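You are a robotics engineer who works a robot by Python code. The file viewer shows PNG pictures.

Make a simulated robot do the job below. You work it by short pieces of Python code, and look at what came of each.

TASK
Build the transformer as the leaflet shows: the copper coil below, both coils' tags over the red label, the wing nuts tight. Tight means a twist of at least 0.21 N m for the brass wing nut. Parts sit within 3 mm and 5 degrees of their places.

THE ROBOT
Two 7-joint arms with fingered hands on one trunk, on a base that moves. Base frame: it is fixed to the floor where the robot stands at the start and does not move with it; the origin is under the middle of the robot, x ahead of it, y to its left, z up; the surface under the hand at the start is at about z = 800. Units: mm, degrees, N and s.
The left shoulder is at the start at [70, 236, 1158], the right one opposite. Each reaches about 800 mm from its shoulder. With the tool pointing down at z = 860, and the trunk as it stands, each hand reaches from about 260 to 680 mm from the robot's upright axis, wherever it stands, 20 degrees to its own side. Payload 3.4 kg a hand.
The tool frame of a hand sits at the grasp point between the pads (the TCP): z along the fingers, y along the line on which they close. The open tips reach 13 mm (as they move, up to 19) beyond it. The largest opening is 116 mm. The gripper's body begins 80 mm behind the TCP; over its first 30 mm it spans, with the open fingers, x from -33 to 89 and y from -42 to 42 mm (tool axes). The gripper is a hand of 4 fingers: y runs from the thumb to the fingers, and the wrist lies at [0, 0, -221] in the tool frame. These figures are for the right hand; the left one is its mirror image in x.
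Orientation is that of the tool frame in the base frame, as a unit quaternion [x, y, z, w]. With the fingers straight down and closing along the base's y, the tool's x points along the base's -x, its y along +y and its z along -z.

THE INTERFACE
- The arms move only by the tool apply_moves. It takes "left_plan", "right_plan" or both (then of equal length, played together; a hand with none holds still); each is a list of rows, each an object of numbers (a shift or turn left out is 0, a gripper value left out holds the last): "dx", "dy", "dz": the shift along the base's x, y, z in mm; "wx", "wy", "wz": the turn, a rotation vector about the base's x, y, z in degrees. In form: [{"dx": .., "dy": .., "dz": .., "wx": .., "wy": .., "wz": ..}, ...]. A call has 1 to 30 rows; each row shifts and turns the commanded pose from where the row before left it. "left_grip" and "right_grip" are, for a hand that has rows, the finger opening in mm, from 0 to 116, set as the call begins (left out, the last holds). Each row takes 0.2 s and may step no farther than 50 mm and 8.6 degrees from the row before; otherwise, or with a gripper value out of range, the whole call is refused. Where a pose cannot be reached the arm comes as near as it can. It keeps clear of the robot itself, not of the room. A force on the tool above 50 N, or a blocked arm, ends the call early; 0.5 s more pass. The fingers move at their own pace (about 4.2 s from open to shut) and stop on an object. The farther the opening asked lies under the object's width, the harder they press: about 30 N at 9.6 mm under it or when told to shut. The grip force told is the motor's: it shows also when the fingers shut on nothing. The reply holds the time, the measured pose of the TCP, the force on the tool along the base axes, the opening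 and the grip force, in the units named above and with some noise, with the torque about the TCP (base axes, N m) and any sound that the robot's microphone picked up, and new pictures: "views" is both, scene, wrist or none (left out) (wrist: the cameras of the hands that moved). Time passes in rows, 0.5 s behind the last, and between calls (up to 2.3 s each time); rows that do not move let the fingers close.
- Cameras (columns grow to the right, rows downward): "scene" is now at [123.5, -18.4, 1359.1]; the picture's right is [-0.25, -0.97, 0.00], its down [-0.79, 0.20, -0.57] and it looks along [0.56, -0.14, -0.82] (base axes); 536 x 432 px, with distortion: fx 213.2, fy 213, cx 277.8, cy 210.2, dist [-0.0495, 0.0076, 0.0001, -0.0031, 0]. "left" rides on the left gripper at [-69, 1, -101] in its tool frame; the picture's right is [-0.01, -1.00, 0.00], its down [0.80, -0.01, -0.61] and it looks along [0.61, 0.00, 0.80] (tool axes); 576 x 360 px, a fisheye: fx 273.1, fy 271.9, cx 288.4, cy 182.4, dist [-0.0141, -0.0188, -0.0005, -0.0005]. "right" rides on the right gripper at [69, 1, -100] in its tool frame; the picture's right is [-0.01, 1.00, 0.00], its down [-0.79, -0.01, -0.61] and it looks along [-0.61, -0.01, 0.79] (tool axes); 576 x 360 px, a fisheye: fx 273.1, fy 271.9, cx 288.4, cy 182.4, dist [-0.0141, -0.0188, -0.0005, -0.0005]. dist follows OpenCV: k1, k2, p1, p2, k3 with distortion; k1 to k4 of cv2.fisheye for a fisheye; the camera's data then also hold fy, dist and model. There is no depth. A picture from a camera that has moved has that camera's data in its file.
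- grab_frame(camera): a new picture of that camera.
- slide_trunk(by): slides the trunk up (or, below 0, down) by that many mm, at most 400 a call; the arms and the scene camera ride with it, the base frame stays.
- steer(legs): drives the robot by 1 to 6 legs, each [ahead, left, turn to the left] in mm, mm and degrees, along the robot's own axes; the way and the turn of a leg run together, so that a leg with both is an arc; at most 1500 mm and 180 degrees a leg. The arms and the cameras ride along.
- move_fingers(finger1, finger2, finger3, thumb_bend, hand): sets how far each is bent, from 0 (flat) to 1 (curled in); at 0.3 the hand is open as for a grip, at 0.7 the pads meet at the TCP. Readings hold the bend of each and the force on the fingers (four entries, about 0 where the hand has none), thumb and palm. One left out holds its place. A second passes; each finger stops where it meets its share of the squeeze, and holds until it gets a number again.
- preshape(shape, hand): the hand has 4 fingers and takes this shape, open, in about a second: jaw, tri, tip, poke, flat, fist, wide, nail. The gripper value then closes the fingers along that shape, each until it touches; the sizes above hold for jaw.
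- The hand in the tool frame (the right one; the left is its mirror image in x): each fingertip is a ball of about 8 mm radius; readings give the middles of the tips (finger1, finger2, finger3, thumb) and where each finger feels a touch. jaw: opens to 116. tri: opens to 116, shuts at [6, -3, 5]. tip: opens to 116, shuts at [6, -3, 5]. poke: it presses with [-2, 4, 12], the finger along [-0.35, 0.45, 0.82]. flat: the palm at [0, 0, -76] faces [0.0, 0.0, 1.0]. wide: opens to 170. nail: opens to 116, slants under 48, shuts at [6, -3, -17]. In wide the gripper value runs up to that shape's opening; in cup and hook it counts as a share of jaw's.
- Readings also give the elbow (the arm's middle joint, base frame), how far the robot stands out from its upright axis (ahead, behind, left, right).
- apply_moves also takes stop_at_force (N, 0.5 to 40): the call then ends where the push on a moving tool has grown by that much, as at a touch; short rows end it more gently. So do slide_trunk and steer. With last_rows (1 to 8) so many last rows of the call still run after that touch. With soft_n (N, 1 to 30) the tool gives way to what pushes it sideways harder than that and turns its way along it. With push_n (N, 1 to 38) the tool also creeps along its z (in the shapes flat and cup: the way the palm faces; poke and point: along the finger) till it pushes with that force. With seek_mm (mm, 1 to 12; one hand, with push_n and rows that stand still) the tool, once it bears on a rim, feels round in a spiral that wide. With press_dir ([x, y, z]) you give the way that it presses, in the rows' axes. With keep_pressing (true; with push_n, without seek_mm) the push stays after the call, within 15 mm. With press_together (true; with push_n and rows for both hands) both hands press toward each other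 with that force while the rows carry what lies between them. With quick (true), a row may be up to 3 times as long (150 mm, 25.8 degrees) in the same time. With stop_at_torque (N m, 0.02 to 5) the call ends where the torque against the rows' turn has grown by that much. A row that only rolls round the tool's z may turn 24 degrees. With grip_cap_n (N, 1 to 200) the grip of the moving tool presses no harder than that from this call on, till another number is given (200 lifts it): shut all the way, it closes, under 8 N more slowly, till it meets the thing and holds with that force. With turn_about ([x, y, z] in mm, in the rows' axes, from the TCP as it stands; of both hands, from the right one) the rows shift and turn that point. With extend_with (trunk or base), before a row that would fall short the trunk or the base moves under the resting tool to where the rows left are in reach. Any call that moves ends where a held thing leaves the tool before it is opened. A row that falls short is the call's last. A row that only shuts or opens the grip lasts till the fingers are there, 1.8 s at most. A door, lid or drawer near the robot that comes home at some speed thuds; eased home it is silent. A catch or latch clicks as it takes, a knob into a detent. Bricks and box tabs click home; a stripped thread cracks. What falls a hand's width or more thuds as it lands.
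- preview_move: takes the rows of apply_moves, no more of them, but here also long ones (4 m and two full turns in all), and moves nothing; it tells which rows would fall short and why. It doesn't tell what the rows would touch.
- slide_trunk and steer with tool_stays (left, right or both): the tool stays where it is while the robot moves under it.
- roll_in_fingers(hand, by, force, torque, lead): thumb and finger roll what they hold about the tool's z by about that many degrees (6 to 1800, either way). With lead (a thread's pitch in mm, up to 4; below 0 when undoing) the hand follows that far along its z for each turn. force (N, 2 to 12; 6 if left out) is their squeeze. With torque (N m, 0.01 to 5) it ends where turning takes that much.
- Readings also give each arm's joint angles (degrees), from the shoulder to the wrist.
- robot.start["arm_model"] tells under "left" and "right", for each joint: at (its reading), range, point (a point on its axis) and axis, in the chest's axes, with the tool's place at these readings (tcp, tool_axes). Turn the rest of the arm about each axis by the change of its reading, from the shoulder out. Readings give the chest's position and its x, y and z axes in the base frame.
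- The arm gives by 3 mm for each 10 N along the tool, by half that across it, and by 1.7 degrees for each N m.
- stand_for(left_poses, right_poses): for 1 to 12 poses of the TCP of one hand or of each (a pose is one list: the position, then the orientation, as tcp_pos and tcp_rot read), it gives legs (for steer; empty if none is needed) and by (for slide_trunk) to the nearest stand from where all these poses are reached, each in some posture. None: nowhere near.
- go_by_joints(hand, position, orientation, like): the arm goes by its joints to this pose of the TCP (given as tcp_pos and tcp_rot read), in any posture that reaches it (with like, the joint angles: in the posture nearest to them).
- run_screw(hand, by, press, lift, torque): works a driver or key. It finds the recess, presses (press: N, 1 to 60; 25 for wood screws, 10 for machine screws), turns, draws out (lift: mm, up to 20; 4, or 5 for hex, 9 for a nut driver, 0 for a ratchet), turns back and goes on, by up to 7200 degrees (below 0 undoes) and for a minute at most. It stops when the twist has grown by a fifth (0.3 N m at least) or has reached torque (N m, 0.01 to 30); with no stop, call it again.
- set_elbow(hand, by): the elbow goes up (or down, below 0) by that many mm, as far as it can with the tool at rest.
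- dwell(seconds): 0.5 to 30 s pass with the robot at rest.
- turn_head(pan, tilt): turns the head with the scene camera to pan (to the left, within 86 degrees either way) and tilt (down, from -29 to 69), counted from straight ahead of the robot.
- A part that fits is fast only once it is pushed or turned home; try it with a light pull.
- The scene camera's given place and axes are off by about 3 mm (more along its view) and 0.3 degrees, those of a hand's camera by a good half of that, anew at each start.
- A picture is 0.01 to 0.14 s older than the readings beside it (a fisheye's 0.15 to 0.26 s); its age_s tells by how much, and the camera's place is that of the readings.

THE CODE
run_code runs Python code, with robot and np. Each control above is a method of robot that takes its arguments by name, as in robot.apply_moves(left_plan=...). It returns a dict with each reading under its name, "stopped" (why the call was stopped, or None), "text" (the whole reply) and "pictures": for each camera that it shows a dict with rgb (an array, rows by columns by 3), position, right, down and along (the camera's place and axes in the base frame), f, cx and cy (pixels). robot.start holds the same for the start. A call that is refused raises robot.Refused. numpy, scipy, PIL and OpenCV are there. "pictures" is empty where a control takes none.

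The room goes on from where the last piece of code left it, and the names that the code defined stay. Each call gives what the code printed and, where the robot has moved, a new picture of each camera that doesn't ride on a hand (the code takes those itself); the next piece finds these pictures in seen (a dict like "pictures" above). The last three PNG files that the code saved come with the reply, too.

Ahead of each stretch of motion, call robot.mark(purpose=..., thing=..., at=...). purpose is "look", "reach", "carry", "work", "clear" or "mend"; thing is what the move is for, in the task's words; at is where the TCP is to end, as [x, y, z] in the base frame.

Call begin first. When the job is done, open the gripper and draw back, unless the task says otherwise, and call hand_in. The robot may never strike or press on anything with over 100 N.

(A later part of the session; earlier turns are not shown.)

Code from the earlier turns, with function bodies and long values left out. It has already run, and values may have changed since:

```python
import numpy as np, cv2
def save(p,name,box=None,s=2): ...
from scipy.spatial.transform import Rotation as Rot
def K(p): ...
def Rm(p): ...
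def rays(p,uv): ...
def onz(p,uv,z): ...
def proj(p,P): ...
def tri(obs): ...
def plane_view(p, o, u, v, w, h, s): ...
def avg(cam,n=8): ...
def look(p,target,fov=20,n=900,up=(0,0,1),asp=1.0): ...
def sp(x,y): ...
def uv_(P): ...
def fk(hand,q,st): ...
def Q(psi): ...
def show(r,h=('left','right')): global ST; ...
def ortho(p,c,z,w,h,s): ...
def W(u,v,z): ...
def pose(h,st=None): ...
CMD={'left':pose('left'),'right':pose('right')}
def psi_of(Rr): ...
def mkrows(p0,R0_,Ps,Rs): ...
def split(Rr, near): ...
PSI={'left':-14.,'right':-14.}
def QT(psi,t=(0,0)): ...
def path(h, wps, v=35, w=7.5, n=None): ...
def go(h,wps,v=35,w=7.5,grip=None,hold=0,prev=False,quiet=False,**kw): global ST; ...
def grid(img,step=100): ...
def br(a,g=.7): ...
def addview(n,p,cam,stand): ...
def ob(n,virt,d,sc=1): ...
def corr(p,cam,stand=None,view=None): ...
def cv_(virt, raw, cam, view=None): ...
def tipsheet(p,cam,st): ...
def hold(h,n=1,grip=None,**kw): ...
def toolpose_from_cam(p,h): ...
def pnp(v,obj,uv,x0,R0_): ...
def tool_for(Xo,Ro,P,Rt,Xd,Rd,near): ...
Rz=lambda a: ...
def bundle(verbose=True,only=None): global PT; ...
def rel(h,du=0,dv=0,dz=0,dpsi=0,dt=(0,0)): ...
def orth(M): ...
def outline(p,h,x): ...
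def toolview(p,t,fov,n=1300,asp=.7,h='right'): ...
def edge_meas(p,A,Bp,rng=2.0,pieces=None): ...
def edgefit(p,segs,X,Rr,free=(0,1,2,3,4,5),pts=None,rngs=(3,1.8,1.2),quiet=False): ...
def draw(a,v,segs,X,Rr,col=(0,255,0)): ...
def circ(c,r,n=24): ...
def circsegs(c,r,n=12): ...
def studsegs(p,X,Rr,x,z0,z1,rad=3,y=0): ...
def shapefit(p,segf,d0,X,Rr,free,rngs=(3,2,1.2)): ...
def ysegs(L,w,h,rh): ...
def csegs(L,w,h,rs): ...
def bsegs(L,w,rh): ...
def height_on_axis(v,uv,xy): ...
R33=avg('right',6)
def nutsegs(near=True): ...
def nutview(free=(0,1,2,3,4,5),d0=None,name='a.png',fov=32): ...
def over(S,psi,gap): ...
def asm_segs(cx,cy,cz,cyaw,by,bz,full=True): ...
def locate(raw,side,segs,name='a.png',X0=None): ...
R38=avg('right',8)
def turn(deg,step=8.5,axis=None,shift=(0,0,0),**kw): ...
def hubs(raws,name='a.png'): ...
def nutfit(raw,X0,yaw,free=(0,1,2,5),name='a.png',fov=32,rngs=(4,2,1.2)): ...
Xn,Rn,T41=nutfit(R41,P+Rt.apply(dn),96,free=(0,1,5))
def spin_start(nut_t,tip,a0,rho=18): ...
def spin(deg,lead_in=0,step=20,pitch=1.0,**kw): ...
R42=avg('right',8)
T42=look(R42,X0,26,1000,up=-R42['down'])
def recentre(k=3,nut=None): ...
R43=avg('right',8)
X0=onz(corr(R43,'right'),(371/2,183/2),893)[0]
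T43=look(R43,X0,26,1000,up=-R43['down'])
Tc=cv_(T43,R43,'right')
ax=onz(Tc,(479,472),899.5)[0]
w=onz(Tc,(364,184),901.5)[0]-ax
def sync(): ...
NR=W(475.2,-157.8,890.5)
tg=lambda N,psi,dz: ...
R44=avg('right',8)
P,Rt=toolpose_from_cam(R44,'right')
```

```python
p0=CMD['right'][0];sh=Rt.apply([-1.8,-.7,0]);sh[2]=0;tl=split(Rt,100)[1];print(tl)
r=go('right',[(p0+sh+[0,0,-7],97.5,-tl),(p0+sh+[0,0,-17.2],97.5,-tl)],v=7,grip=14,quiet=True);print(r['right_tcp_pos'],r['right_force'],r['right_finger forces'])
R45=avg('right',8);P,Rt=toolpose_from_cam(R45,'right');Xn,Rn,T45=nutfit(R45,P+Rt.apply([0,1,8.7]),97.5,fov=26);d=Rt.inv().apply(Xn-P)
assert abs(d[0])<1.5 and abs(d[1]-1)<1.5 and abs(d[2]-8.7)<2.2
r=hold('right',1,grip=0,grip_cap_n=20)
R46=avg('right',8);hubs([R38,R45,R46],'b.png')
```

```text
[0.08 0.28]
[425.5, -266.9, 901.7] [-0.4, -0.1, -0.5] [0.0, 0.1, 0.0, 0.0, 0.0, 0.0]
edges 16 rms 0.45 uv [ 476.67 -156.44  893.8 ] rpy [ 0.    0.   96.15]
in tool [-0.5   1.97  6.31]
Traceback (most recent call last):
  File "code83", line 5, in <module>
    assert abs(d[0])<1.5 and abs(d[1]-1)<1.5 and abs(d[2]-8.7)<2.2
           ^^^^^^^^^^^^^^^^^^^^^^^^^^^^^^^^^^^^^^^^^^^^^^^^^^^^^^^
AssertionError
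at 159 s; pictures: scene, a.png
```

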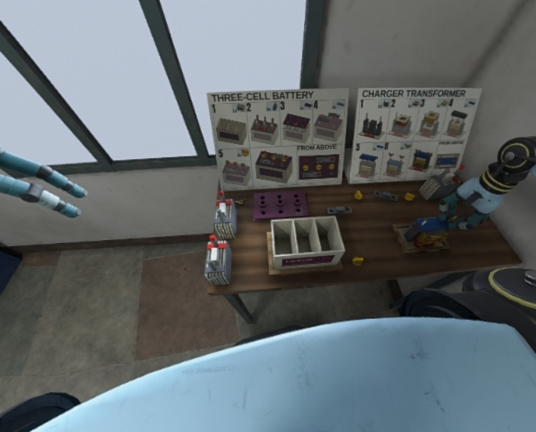

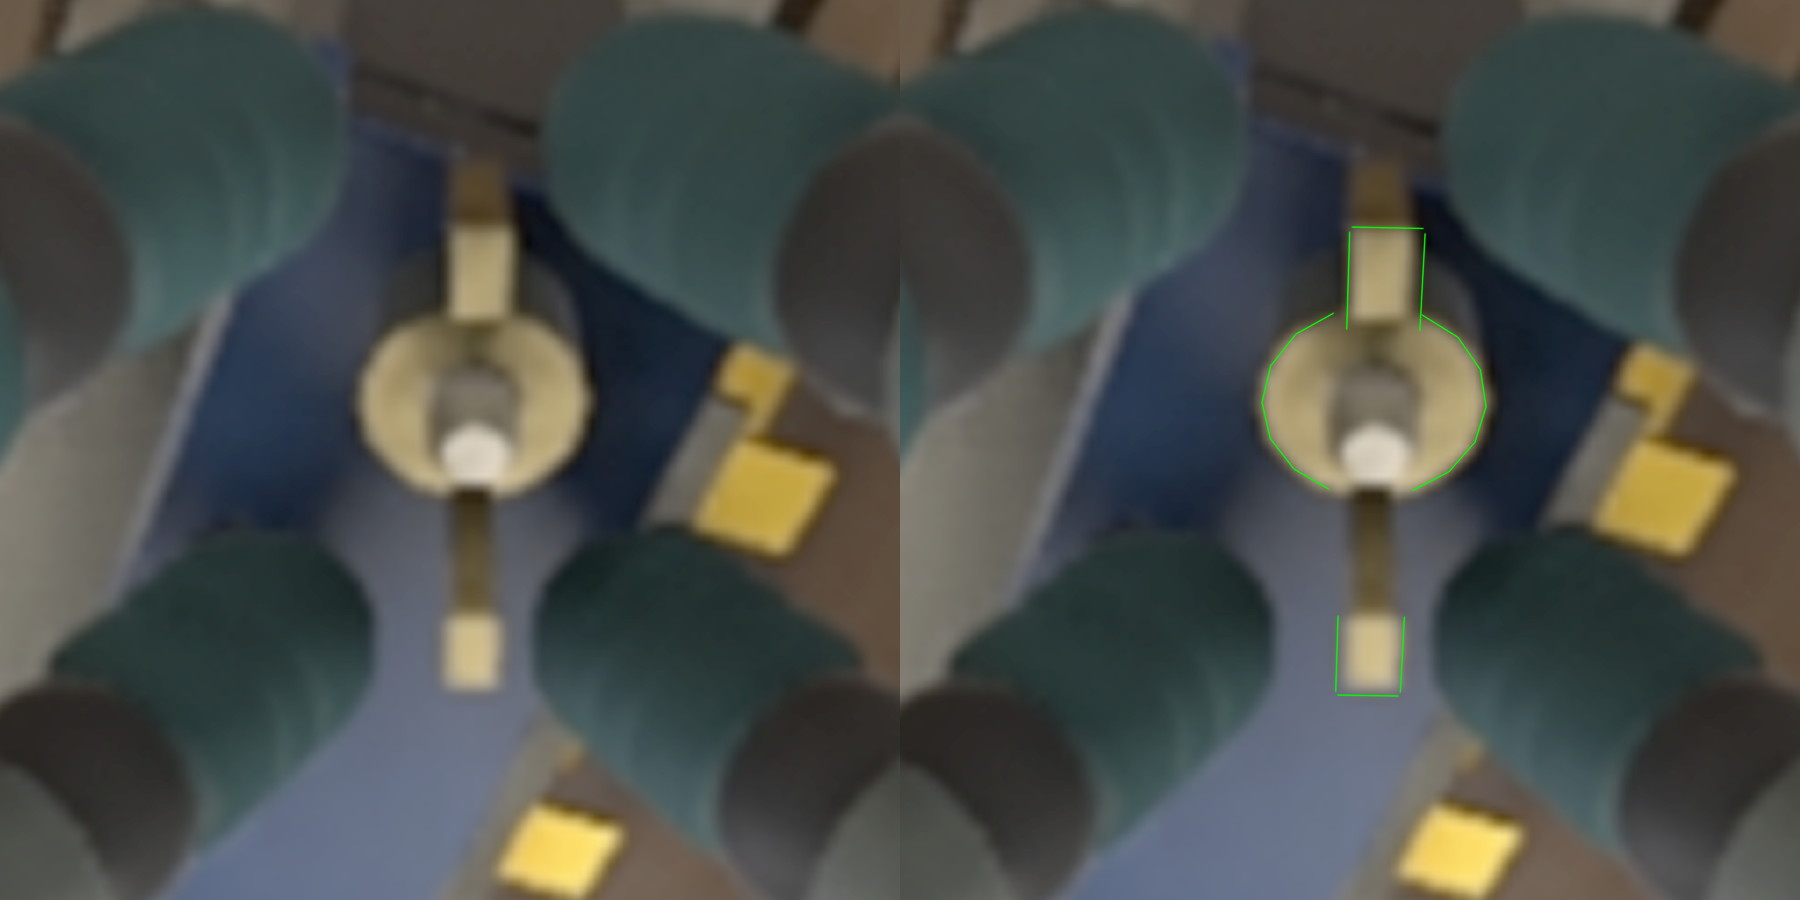

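```python
sh=Rt.apply([-.9,1.1,-1.0])
r=robot.apply_moves(right_plan=[dict(dx=sh[0],dy=sh[1],dz=sh[2],wz=-.7)]+[dict(dx=0)]*4,right_grip=0,grip_cap_n=20);show(r,'right');sync()
R46=avg('right',8);hubs([R38,R45,R46],'b.png')
```

```text
t 160.1 stopped None base [174.3, 305.6, -4.4] chest [176.4, 304.5, 1158.7]
right [423.7, -264.3, 899.5] psi -262.9 z [-0. -0. -1.] F [0.4, 3.6, 0.4] T [-0.09, -0.03, 0.04] w 0.2 g 19.8
   q [48.9, 115.1, -69.1, 108.6, -79.5, 68.9, -16.6] elbow uv [ 186. -149. 1224.] ff [19.2, 19.4, 19.0, 0.1, 20.7, 0.0] tips [[19.3, 7.0, 3.7], [-19.4, 3.6, 2.5], [-19.3, -3.5, 2.9], [18.7, -5.9, 4.5]] bend [0.71, 0.72, 0.72, 0.7]
  + left_mean force : [0.09, -0.06, 0.19]
  + right_mean force : [0.52, 1.33, 0.02]
  + right_touch : [[18.5, 1.8, 4.4], [-16.2, 1.2, 2.6], [-15.9, -1.0, 3.1], [18.4, -1.8, 4.0]]
  + right joints allow a turn about the tool's z of : [190.0, -150.0]
at 160 s; pictures: scene, b.png
```

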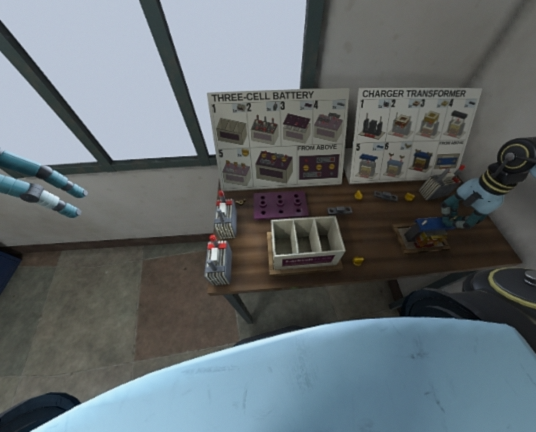

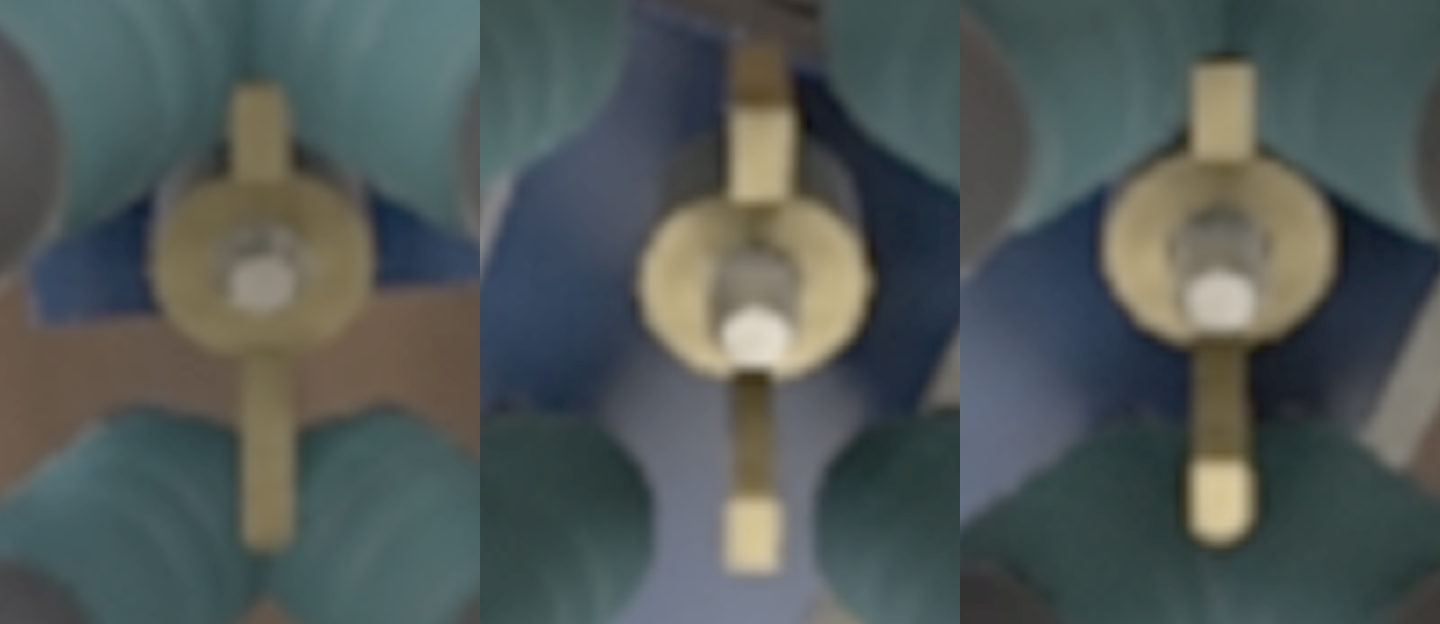

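```python
robot.mark(purpose='work',thing='wing nut',at=[float(x) for x in CMD['right'][0]])
r=turn(-84,step=3,axis=[1.2,1.0,0],stop_at_torque=0.22,hold=2)
R47=avg('right',8);hubs([R38,R46,R47],'b.png');save(br(R47['rgb']),'a.png')
```

```text
t 166.5 stopped None base [174.3, 305.5, -4.4] chest [177.1, 304.2, 1160.3]
right [425.3, -267.5, 901.1] psi 13.1 z [ 0. -0. -1.] F [5.2, 0.0, -0.4] T [-0.02, -0.04, 0.09] w 0.2 g 20.2
   q [46.2, 115.4, -67.4, 108.2, -78.5, 67.6, 67.0] elbow uv [ 190. -147. 1232.] ff [18.3, 0.0, 0.0, 0.0, 21.3, 0.0] tips [[19.6, 5.9, 4.5], [-18.7, 6.1, 4.3], [-19.3, -3.5, 2.9], [17.6, -7.2, 5.0]] bend [0.71, 0.71, 0.72, 0.7]
  + left_mean force : [0.03, 0.22, -0.08]
  + right_mean force : [3.58, -0.04, 0.02]
  + right_touch : [[18.4, 0.6, 3.6], None, None, [18.9, -1.6, 5.0]]
  + right joints allow a turn about the tool's z of : [140.0, -240.0]
PSI 13.098183148390632
at 167 s; pictures: scene, b.png, a.png
```

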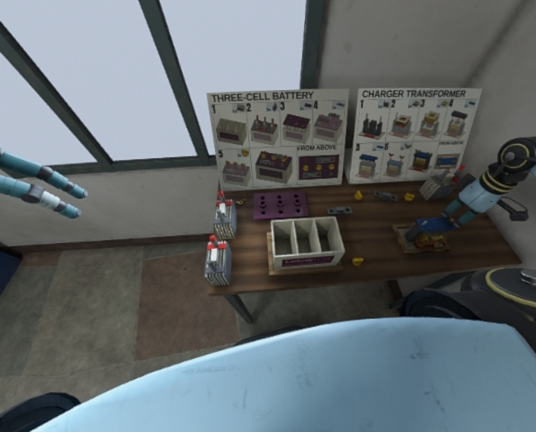

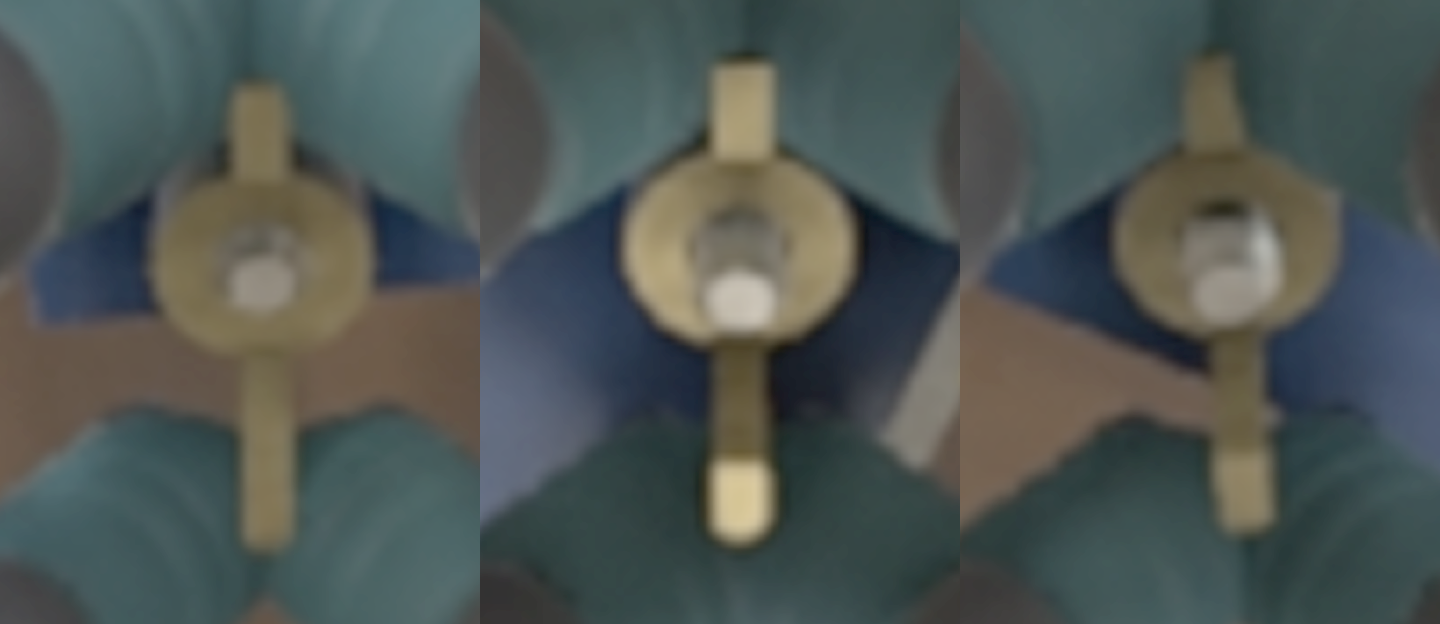

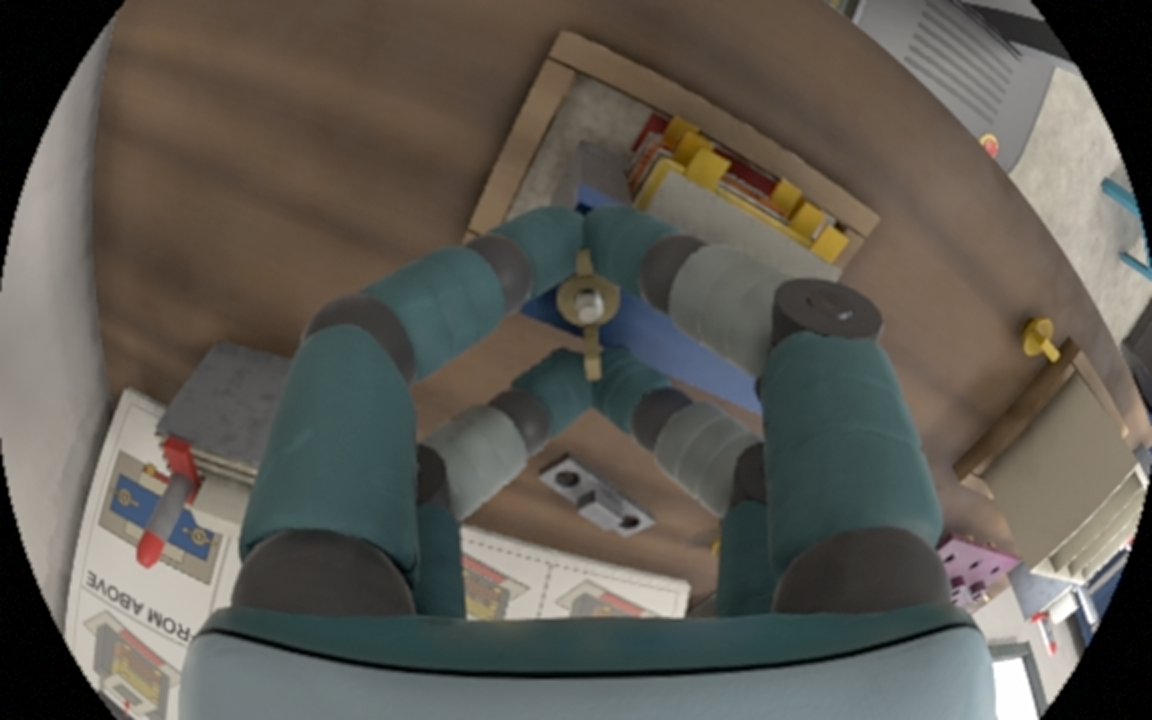

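```python
robot.mark(purpose='mend',thing='wing nut',at=[float(x) for x in CMD['right'][0]])
r=hold('right',1,grip=12);sync()
R48=avg('right',8);P,Rt=toolpose_from_cam(R48,'right');Xn,Rn,T48=nutfit(R48,P+Rt.apply([1,1,8.5]),16,fov=26)
Xn,Rn,T48=nutfit(R48,P+Rt.apply([1,1,8.5]),16,fov=26,free=(0,1,5))
hubs([R33,R45,R48],'b.png')
```

```text
t 168.4 stopped None base [174.2, 305.5, -4.4] chest [174.8, 304.3, 1159.5]
right [424.3, -267.1, 901.3] psi 13.1 z [-0. -0. -1.] F [0.2, 0.3, 0.0] T [0.0, 0.03, -0.01] w 12.7 g 0.0
   q [46.1, 115.2, -67.3, 108.0, -78.5, 67.8, 67.0] elbow uv [ 189. -150. 1232.] ff [0.1, 0.0, 0.0, 0.0, 0.0, 0.0] tips [[19.8, 14.0, 4.4], [-19.6, 14.5, 3.8], [-19.4, -14.1, 3.9], [18.4, -14.1, 4.6]] bend [0.66, 0.65, 0.66, 0.66]
  + left_mean force : [0.05, 0.05, 0.25]
  + right_mean force : [1.5, -0.11, 0.06]
  + right joints allow a turn about the tool's z of : [100.0, -240.0]
edges 15 rms 0.39 uv [ 475.73 -156.92  894.8 ] rpy [ 0.    0.   17.68]
in tool [1.71 1.14 6.76]
edges 17 rms 0.53 uv [ 476.57 -156.47  893.05] rpy [ 0.    0.   15.47]
in tool [0.75 1.17 8.5 ]
at 168 s; pictures: scene, a.png, b.png
```

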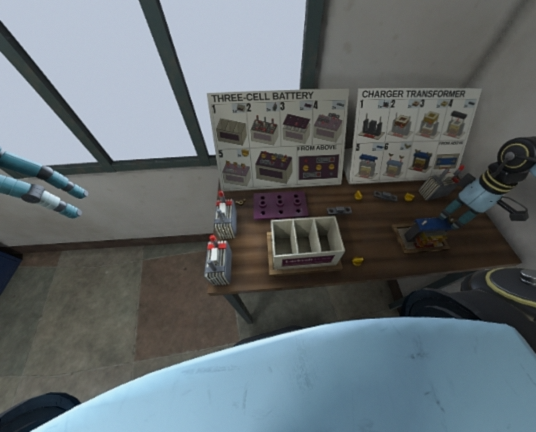

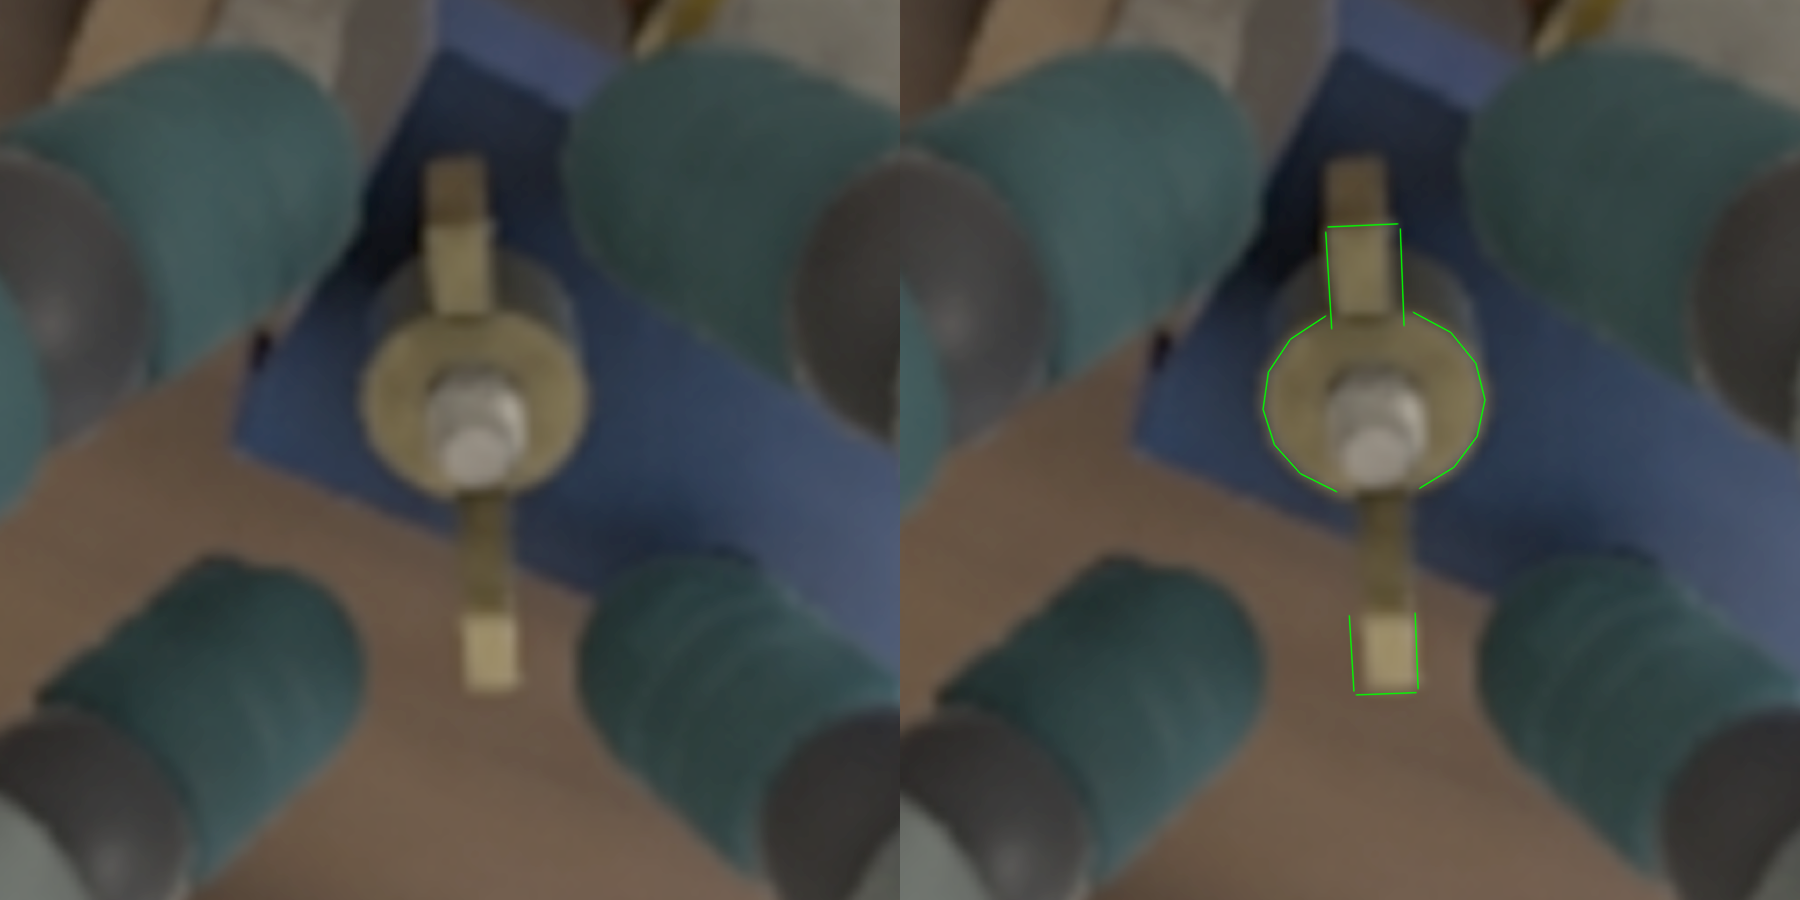

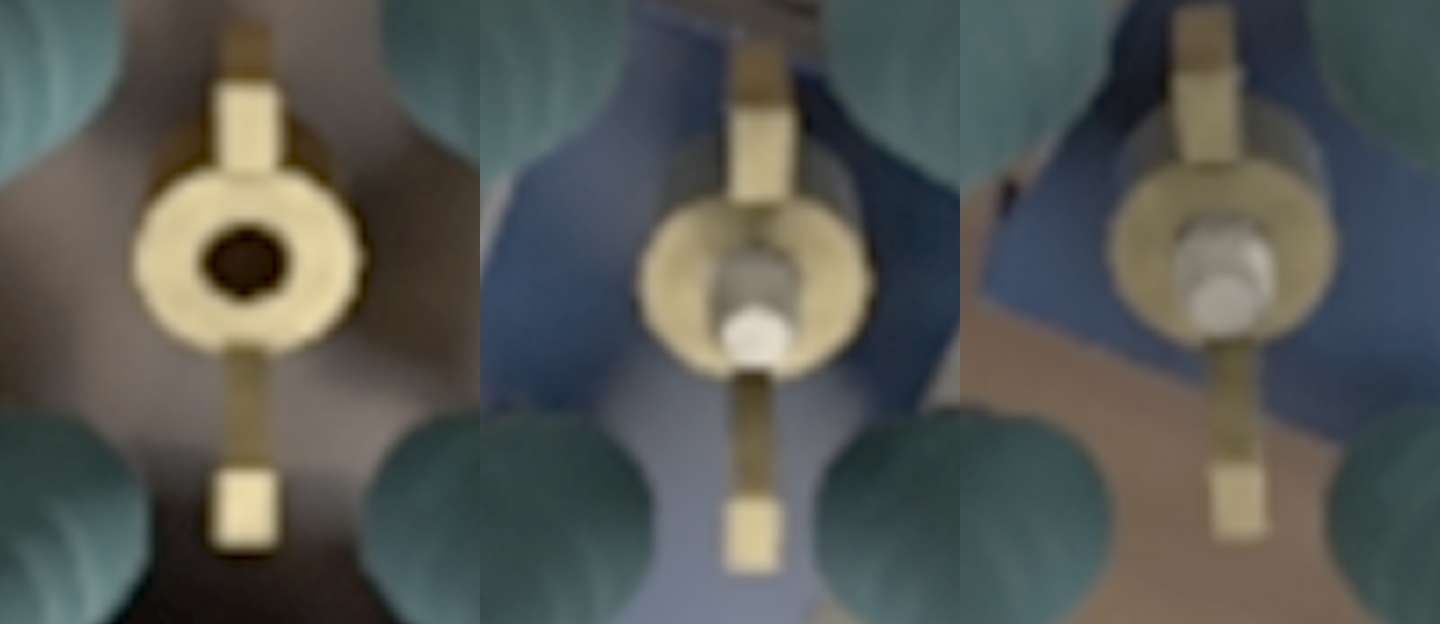

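```python
sh=Rt.apply([1.4,.3,0])
r=robot.apply_moves(right_plan=[dict(dx=sh[0],dy=sh[1],dz=sh[2],wz=2.5)]+[dict(dx=0)]*4,right_grip=0,grip_cap_n=16);show(r,'right');sync()
R49=avg('right',8);hubs([R38,R46,R49],'b.png')
def touchc(r):
    t=r.get('right_touch');
    return None if (t is None or any(x is None for x in t)) else np.mean(t,0)
c=touchc(r);print(c)
if c is not None and abs(c[0])<1.0:
    robot.mark(purpose='work',thing='wing nut',at=[float(x) for x in CMD['right'][0]])
    r=turn(-48,step=3,axis=[c[0],.8,0],stop_at_torque=0.22,hold=2)
    R50=avg('right',8);hubs([R38,R49,R50],'b.png')
```

```text
t 169.7 stopped None base [174.3, 305.5, -4.4] chest [176.5, 303.4, 1159.1]
right [423.7, -267.5, 901.6] psi 15.5 z [-0. -0. -1.] F [1.2, -0.3, 1.0] T [0.01, -0.01, 0.05] w 0.0 g 16.0
   q [46.2, 115.7, -67.7, 108.3, -78.4, 67.6, 64.4] elbow uv [ 191. -149. 1234.] ff [12.9, 15.0, 13.2, 0.0, 15.1, 0.0] tips [[19.6, 5.4, 4.2], [-18.9, 7.3, 3.7], [-19.3, -6.5, 3.9], [19.5, -6.1, 4.1]] bend [0.71, 0.71, 0.71, 0.7]
  + left_mean force : [-0.09, -0.09, -0.09]
  + right_mean force : [0.67, -0.45, 0.27]
  + right_touch : [[15.0, 1.0, 4.9], [-17.3, 1.9, 4.0], [-16.1, -1.2, 3.9], [16.3, -2.4, 4.0]]
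  + right joints allow a turn about the tool's z of : [110.0, -230.0]
[-0.53 -0.17  4.2 ]
t 176.4 stopped None base [174.3, 305.5, -4.4] chest [176.7, 304.2, 1160.9]
right [423.2, -267.0, 901.8] psi -32.0 z [-0.01  0.   -1.  ] F [0.1, -1.3, -1.8] T [0.01, -0.03, 0.21] w 0.0 g 15.6
   q [43.5, 116.3, -66.0, 108.3, -77.0, 66.7, 111.7] elbow uv [ 193. -147. 1237.] ff [10.0, 18.5, 11.4, 0.0, 18.3, 0.0] tips [[18.8, 5.0, 2.7], [-19.3, 7.8, 4.0], [-19.1, -5.6, 3.0], [18.1, -7.0, 5.8]] bend [0.72, 0.7, 0.72, 0.7]
  + left_mean force : [0.03, -0.12, -0.06]
  + right_mean force : [-0.32, -1.11, -0.3]
  + right_touch : [[16.1, 0.0, 2.3], [-17.3, 3.0, 4.1], [-16.5, 0.1, 3.7], [15.8, -3.1, 4.6]]
  + right joints allow a turn about the tool's z of : [60.0, -280.0]
PSI -32.04821931514988
at 176 s; pictures: scene, b.png
```

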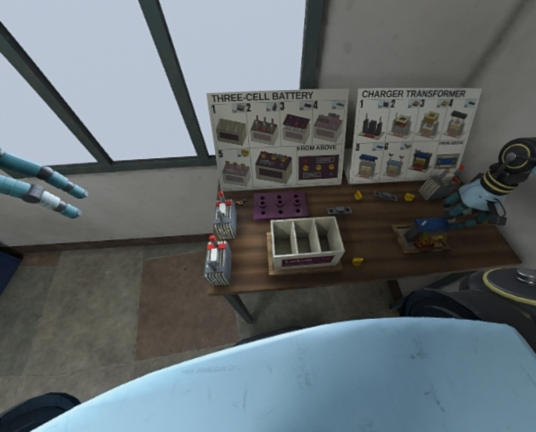

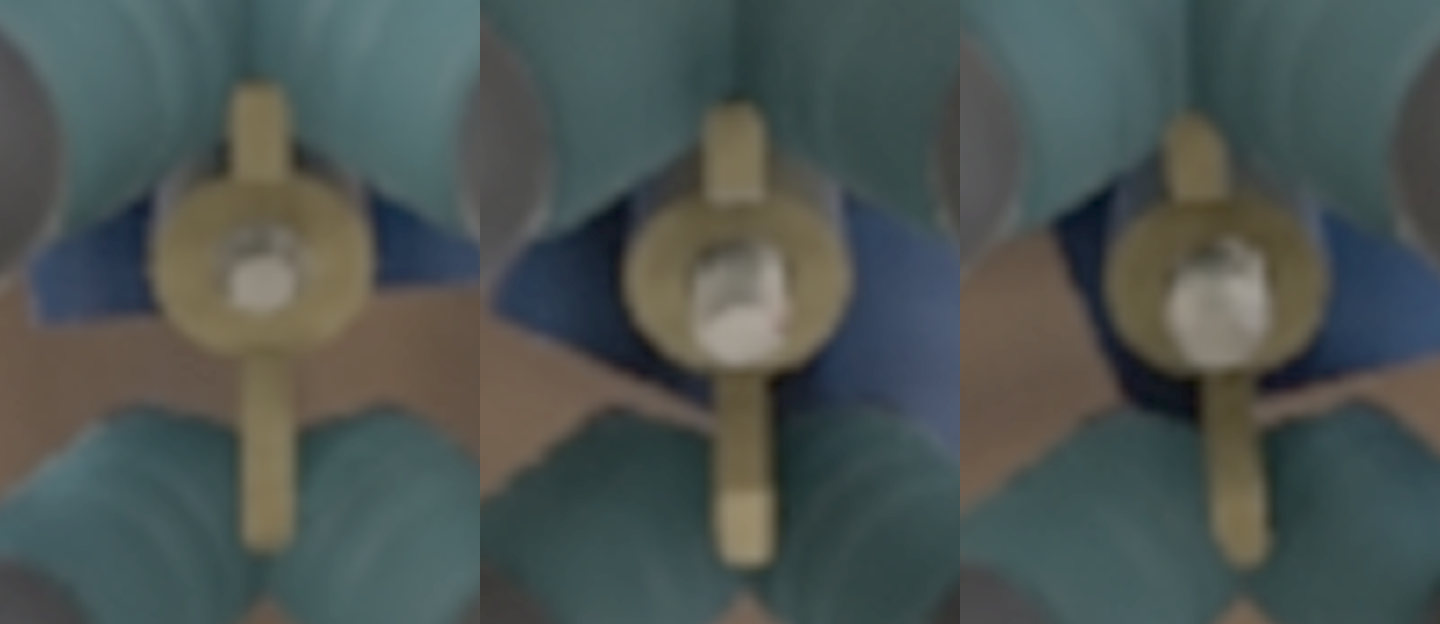

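```python
r=turn(-33,step=3,axis=[-.5,.5,0],stop_at_torque=0.12,hold=2)
R51=avg('right',8);hubs([R49,R50,R51],'b.png')
```

```text
t 180.0 stopped None base [174.3, 305.5, -4.4] chest [176.4, 303.0, 1160.2]
right [425.0, -265.7, 901.4] psi -65.2 z [-0.01  0.01 -1.  ] F [3.3, 0.0, -1.5] T [0.08, 0.02, 0.17] w 0.0 g 15.5
   q [40.3, 116.8, -64.0, 108.1, -75.3, 65.4, 144.1] elbow uv [ 193. -146. 1246.] ff [0.0, 19.5, 8.8, 0.0, 0.0, 0.1] tips [[19.3, 2.1, 2.0], [-19.2, 8.6, 5.1], [-18.7, -2.1, 2.5], [20.3, -7.4, 4.9]] bend [0.73, 0.69, 0.73, 0.7]
  + left_mean force : [-0.52, 0.6, 0.1]
  + right_mean force : [4.03, 0.7, -2.1]
  + right_touch : [None, [-16.0, 5.1, 5.2], [-16.8, 3.4, 3.1], None]
  + right joints allow a turn about the tool's z of : [30.0, -310.0]
PSI -65.1883265352542
at 180 s; pictures: scene, b.png
```

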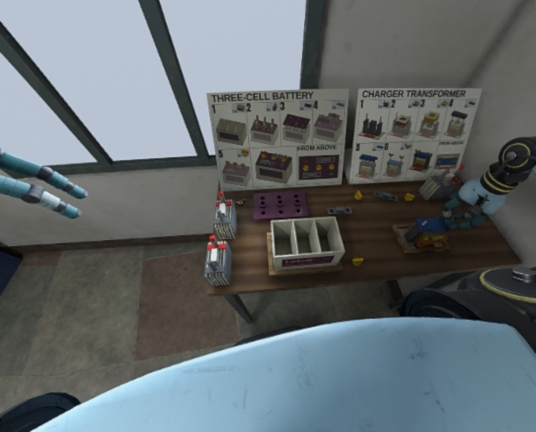

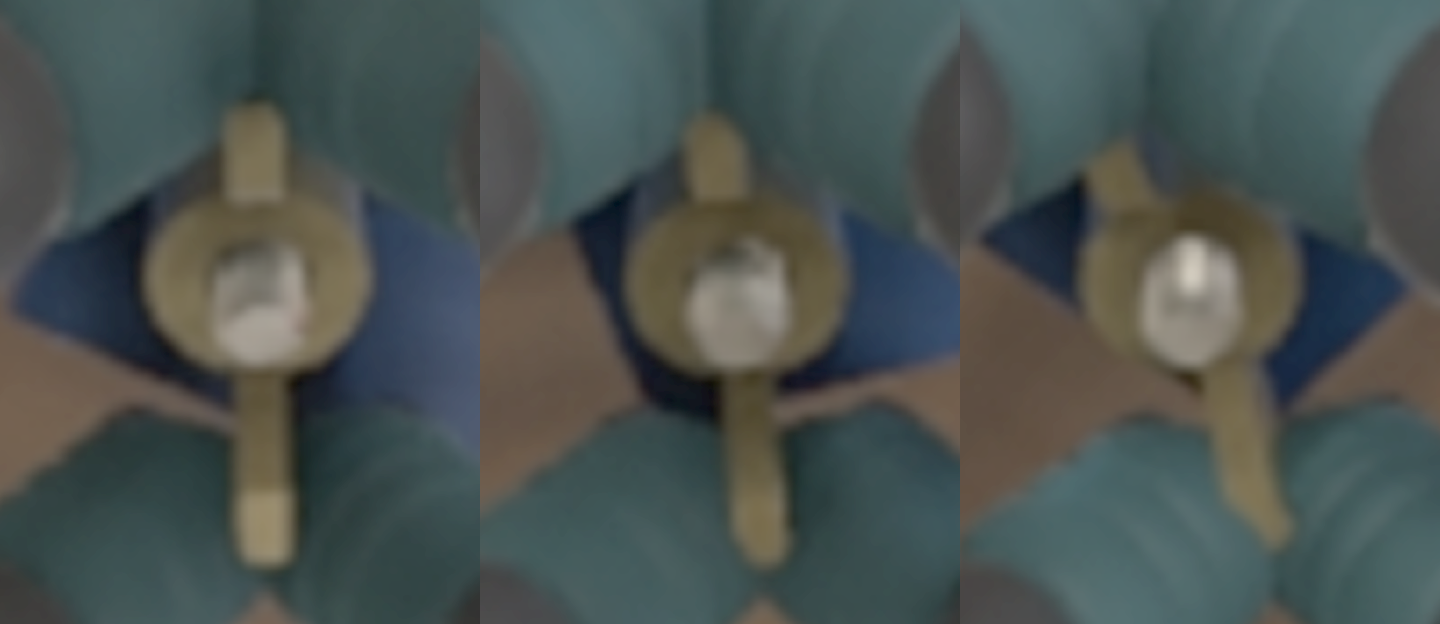

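```python
robot.mark(purpose='reach',thing='wing nut',at=[float(x) for x in W(482,-139,901)])
r=robot.apply_moves(right_plan=[dict(wz=4)]*3,right_grip=19);show(r,'right');sync();PSI['right']=-53
R52=avg('right',8);P,Rt=toolpose_from_cam(R52,'right');Xn,Rn,T52=nutfit(R52,P+Rt.apply([-1,-.5,8]),-46,fov=26,name='b.png')
NR=W(475.8,-156.4,893.5)
tg2=lambda N,psi,dz:N+[0,0,dz]-Q(psi).apply([19,.5,7.5])
r=go('right',[rel('right',0,0,19,4),(tg2(NR,100,20),100)],v=12,w=8.3,hold=1)
R53=avg('right',8);P,Rt=toolpose_from_cam(R53,'right');Xn,Rn,T53=nutfit(R53,P+Rt.apply([19,.5,27.5]),-46,fov=26)
```

```text
t 182.3 stopped None base [174.3, 305.5, -4.4] chest [175.8, 304.5, 1159.7]
right [421.5, -266.5, 901.8] psi -53.2 z [-0. -0. -1.] F [-0.4, 0.4, 0.4] T [0.02, -0.06, 0.0] w 19.6 g 0.1
   q [40.5, 116.8, -64.2, 108.3, -75.8, 65.4, 132.6] elbow uv [ 193. -146. 1246.] ff [0.0, 0.0, 0.1, 0.0, 0.0, 0.0] tips [[18.9, 17.5, 4.6], [-19.0, 17.3, 4.8], [-18.7, -18.3, 5.6], [19.2, -18.5, 4.5]] bend [0.63, 0.63, 0.63, 0.63]
  + right joints allow a turn about the tool's z of : [40.0, -300.0]
edges 17 rms 0.51 uv [ 475.84 -157.9   891.99] rpy [  0.     0.   -44.21]
in tool [-2.51  0.39  9.91]
t 186.9 stopped None base [174.3, 305.5, -4.4] chest [175.7, 303.2, 1161.7]
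right [422.5, -247.2, 922.2] psi -259.9 z [-0.01  0.01 -1.  ] F [0.6, -0.5, 0.7] T [-0.02, -0.01, -0.01] w 19.6 g 0.0
   q [51.6, 117.0, -67.8, 112.7, -79.1, 72.4, -17.0] elbow uv [ 179. -147. 1231.] ff [0.0, 0.0, 0.0, 0.0, 0.0, 0.0] tips [[18.9, 17.5, 4.6], [-19.0, 17.3, 4.8], [-18.7, -18.3, 5.6], [19.2, -18.5, 4.5]] bend [0.63, 0.63, 0.63, 0.63]
  + right joints allow a turn about the tool's z of : [190.0, -150.0]
edges 4 rms 0.0 uv [ 477.35 -157.    894.99] rpy [  0.     0.   -51.54]
in tool [21.05  0.09 25.51]
at 187 s; pictures: scene, b.png, a.png
```

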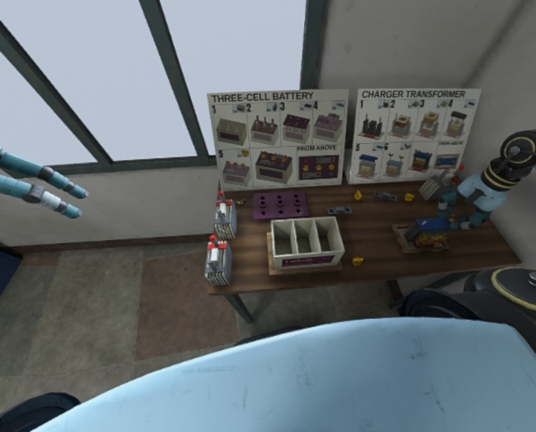

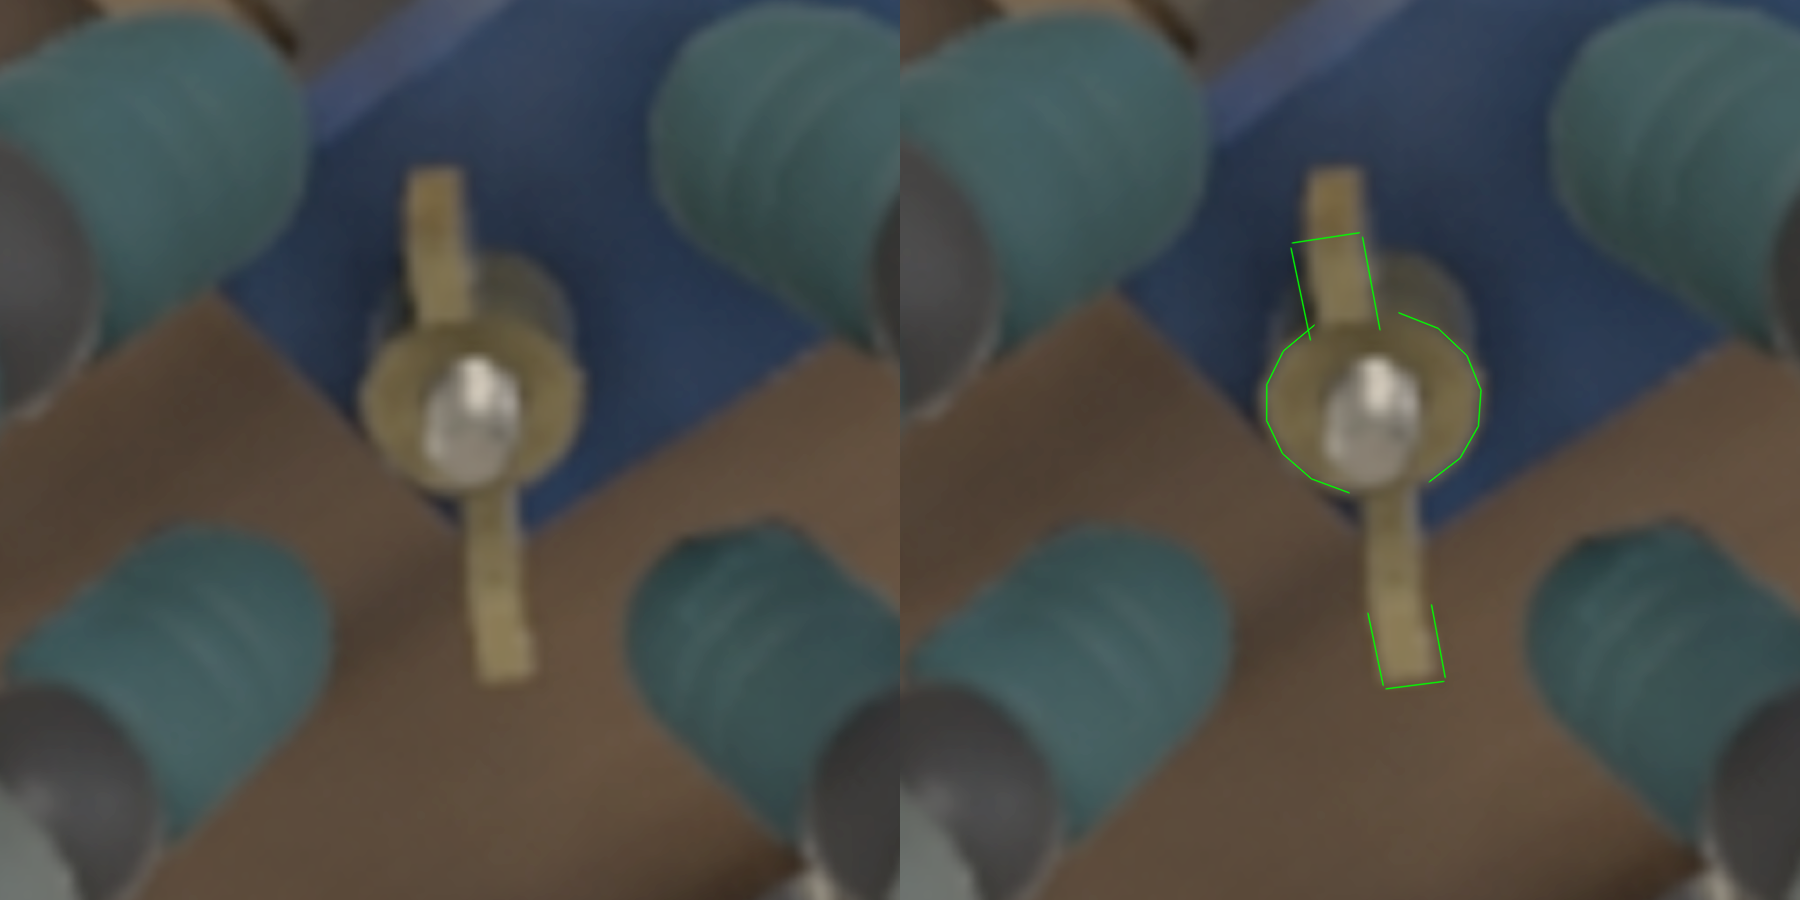

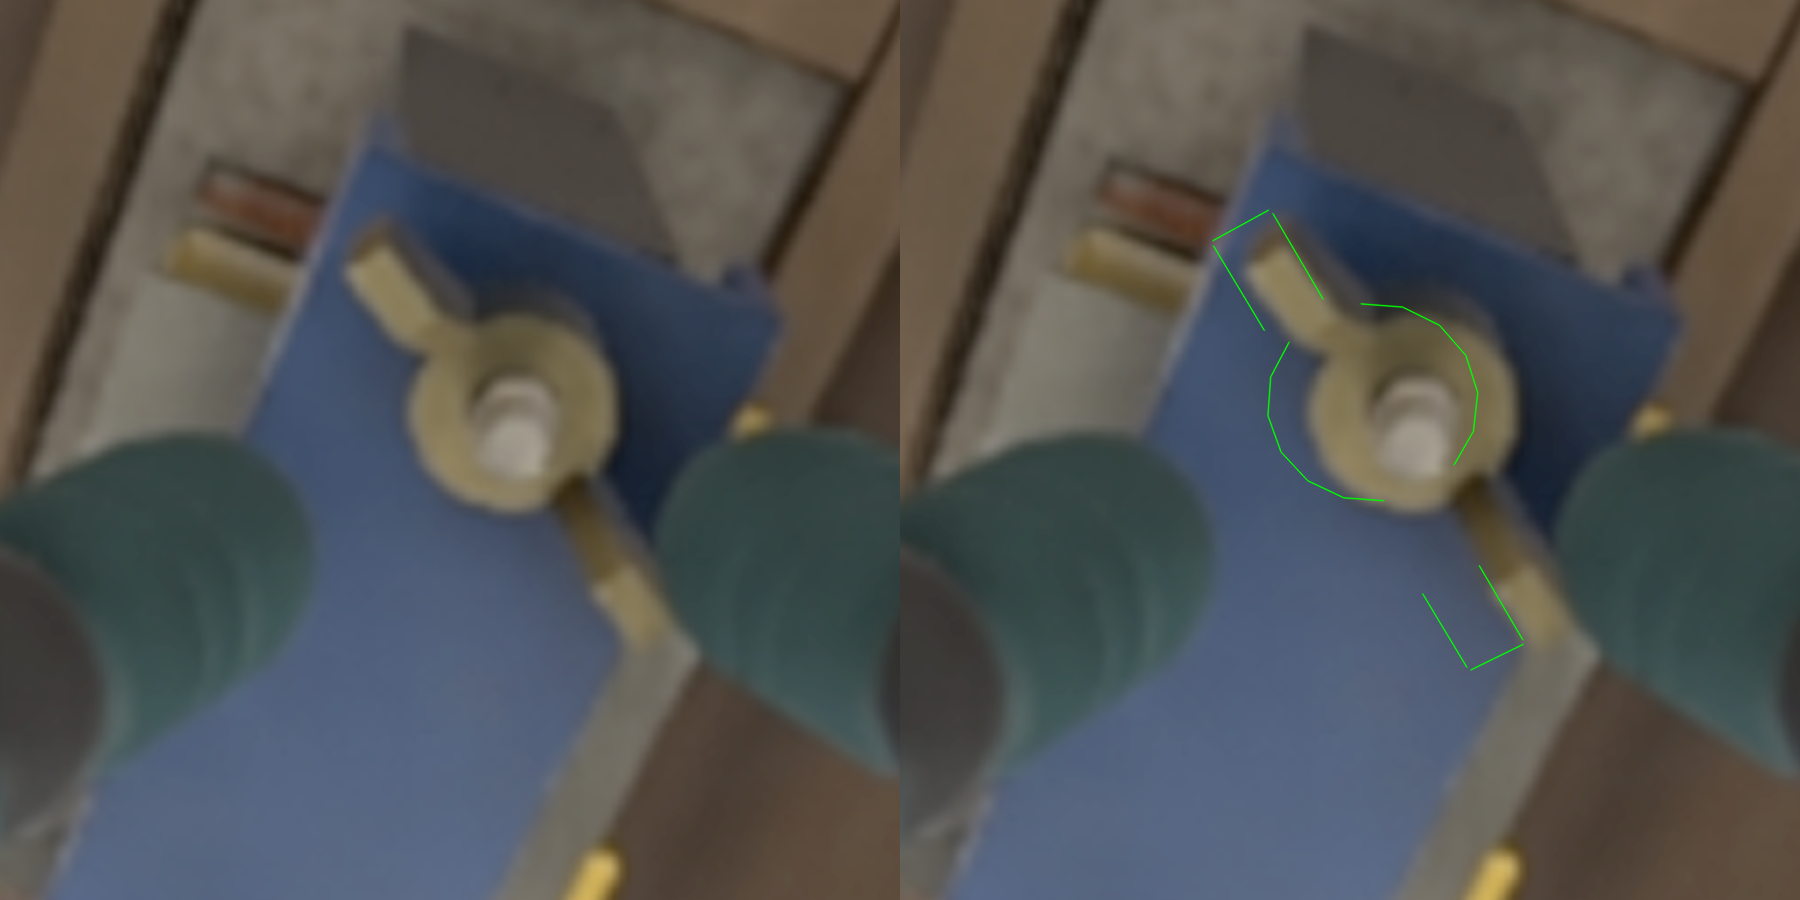

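```python
X0=onz(cv_(T53,R53,'right'),(513,413),893)[0]
Xn,Rn,T53=nutfit(R53,X0,-45,fov=26,name='b.png',rngs=(2,1.5,1.2));d=Rt.inv().apply((Xn+X0)/2-P);print(d)
sh=Rt.apply(d-[19,.3,7.5]);assert np.linalg.norm(sh[:2])<5 and -23<sh[2]<-16
p0=CMD['right'][0]
r=go('right',[(p0+sh*[1,1,.3],100),(p0+sh,100)],v=7,hold=1)
R54=avg('right',8);P,Rt=toolpose_from_cam(R54,'right');Xn,Rn,T54=nutfit(R54,P+Rt.apply([19,.3,7.5]),-45,fov=30)
```

```text
edges 15 rms 0.19 uv [ 474.15 -156.94  893.55] rpy [  0.     0.   -42.72]
in tool [19.71  2.99 26.97]
[19.66  2.97 27.24]
t 188.0 stopped None base [174.3, 305.5, -4.4] chest [175.7, 303.2, 1161.7]
right [419.6, -248.3, 902.4] psi -259.9 z [-0.01  0.01 -1.  ] F [-0.3, 0.6, -0.1] T [-0.02, 0.0, -0.02] w 19.6 g 0.1
   q [50.5, 116.3, -70.4, 112.4, -80.2, 69.0, -17.0] elbow uv [ 183. -148. 1230.] ff [0.0, 0.1, 0.0, 0.1, 0.0, 0.1] tips [[18.9, 17.5, 4.6], [-19.0, 17.3, 4.8], [-18.7, -18.3, 5.6], [19.2, -18.5, 4.5]] bend [0.63, 0.63, 0.63, 0.63]
  + right joints allow a turn about the tool's z of : [190.0, -150.0]
edges 15 rms 0.18 uv [ 474.45 -156.64  891.65] rpy [  0.     0.   -43.62]
in tool [19.06  0.86  9.39]
at 188 s; pictures: scene, b.png, a.png
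```

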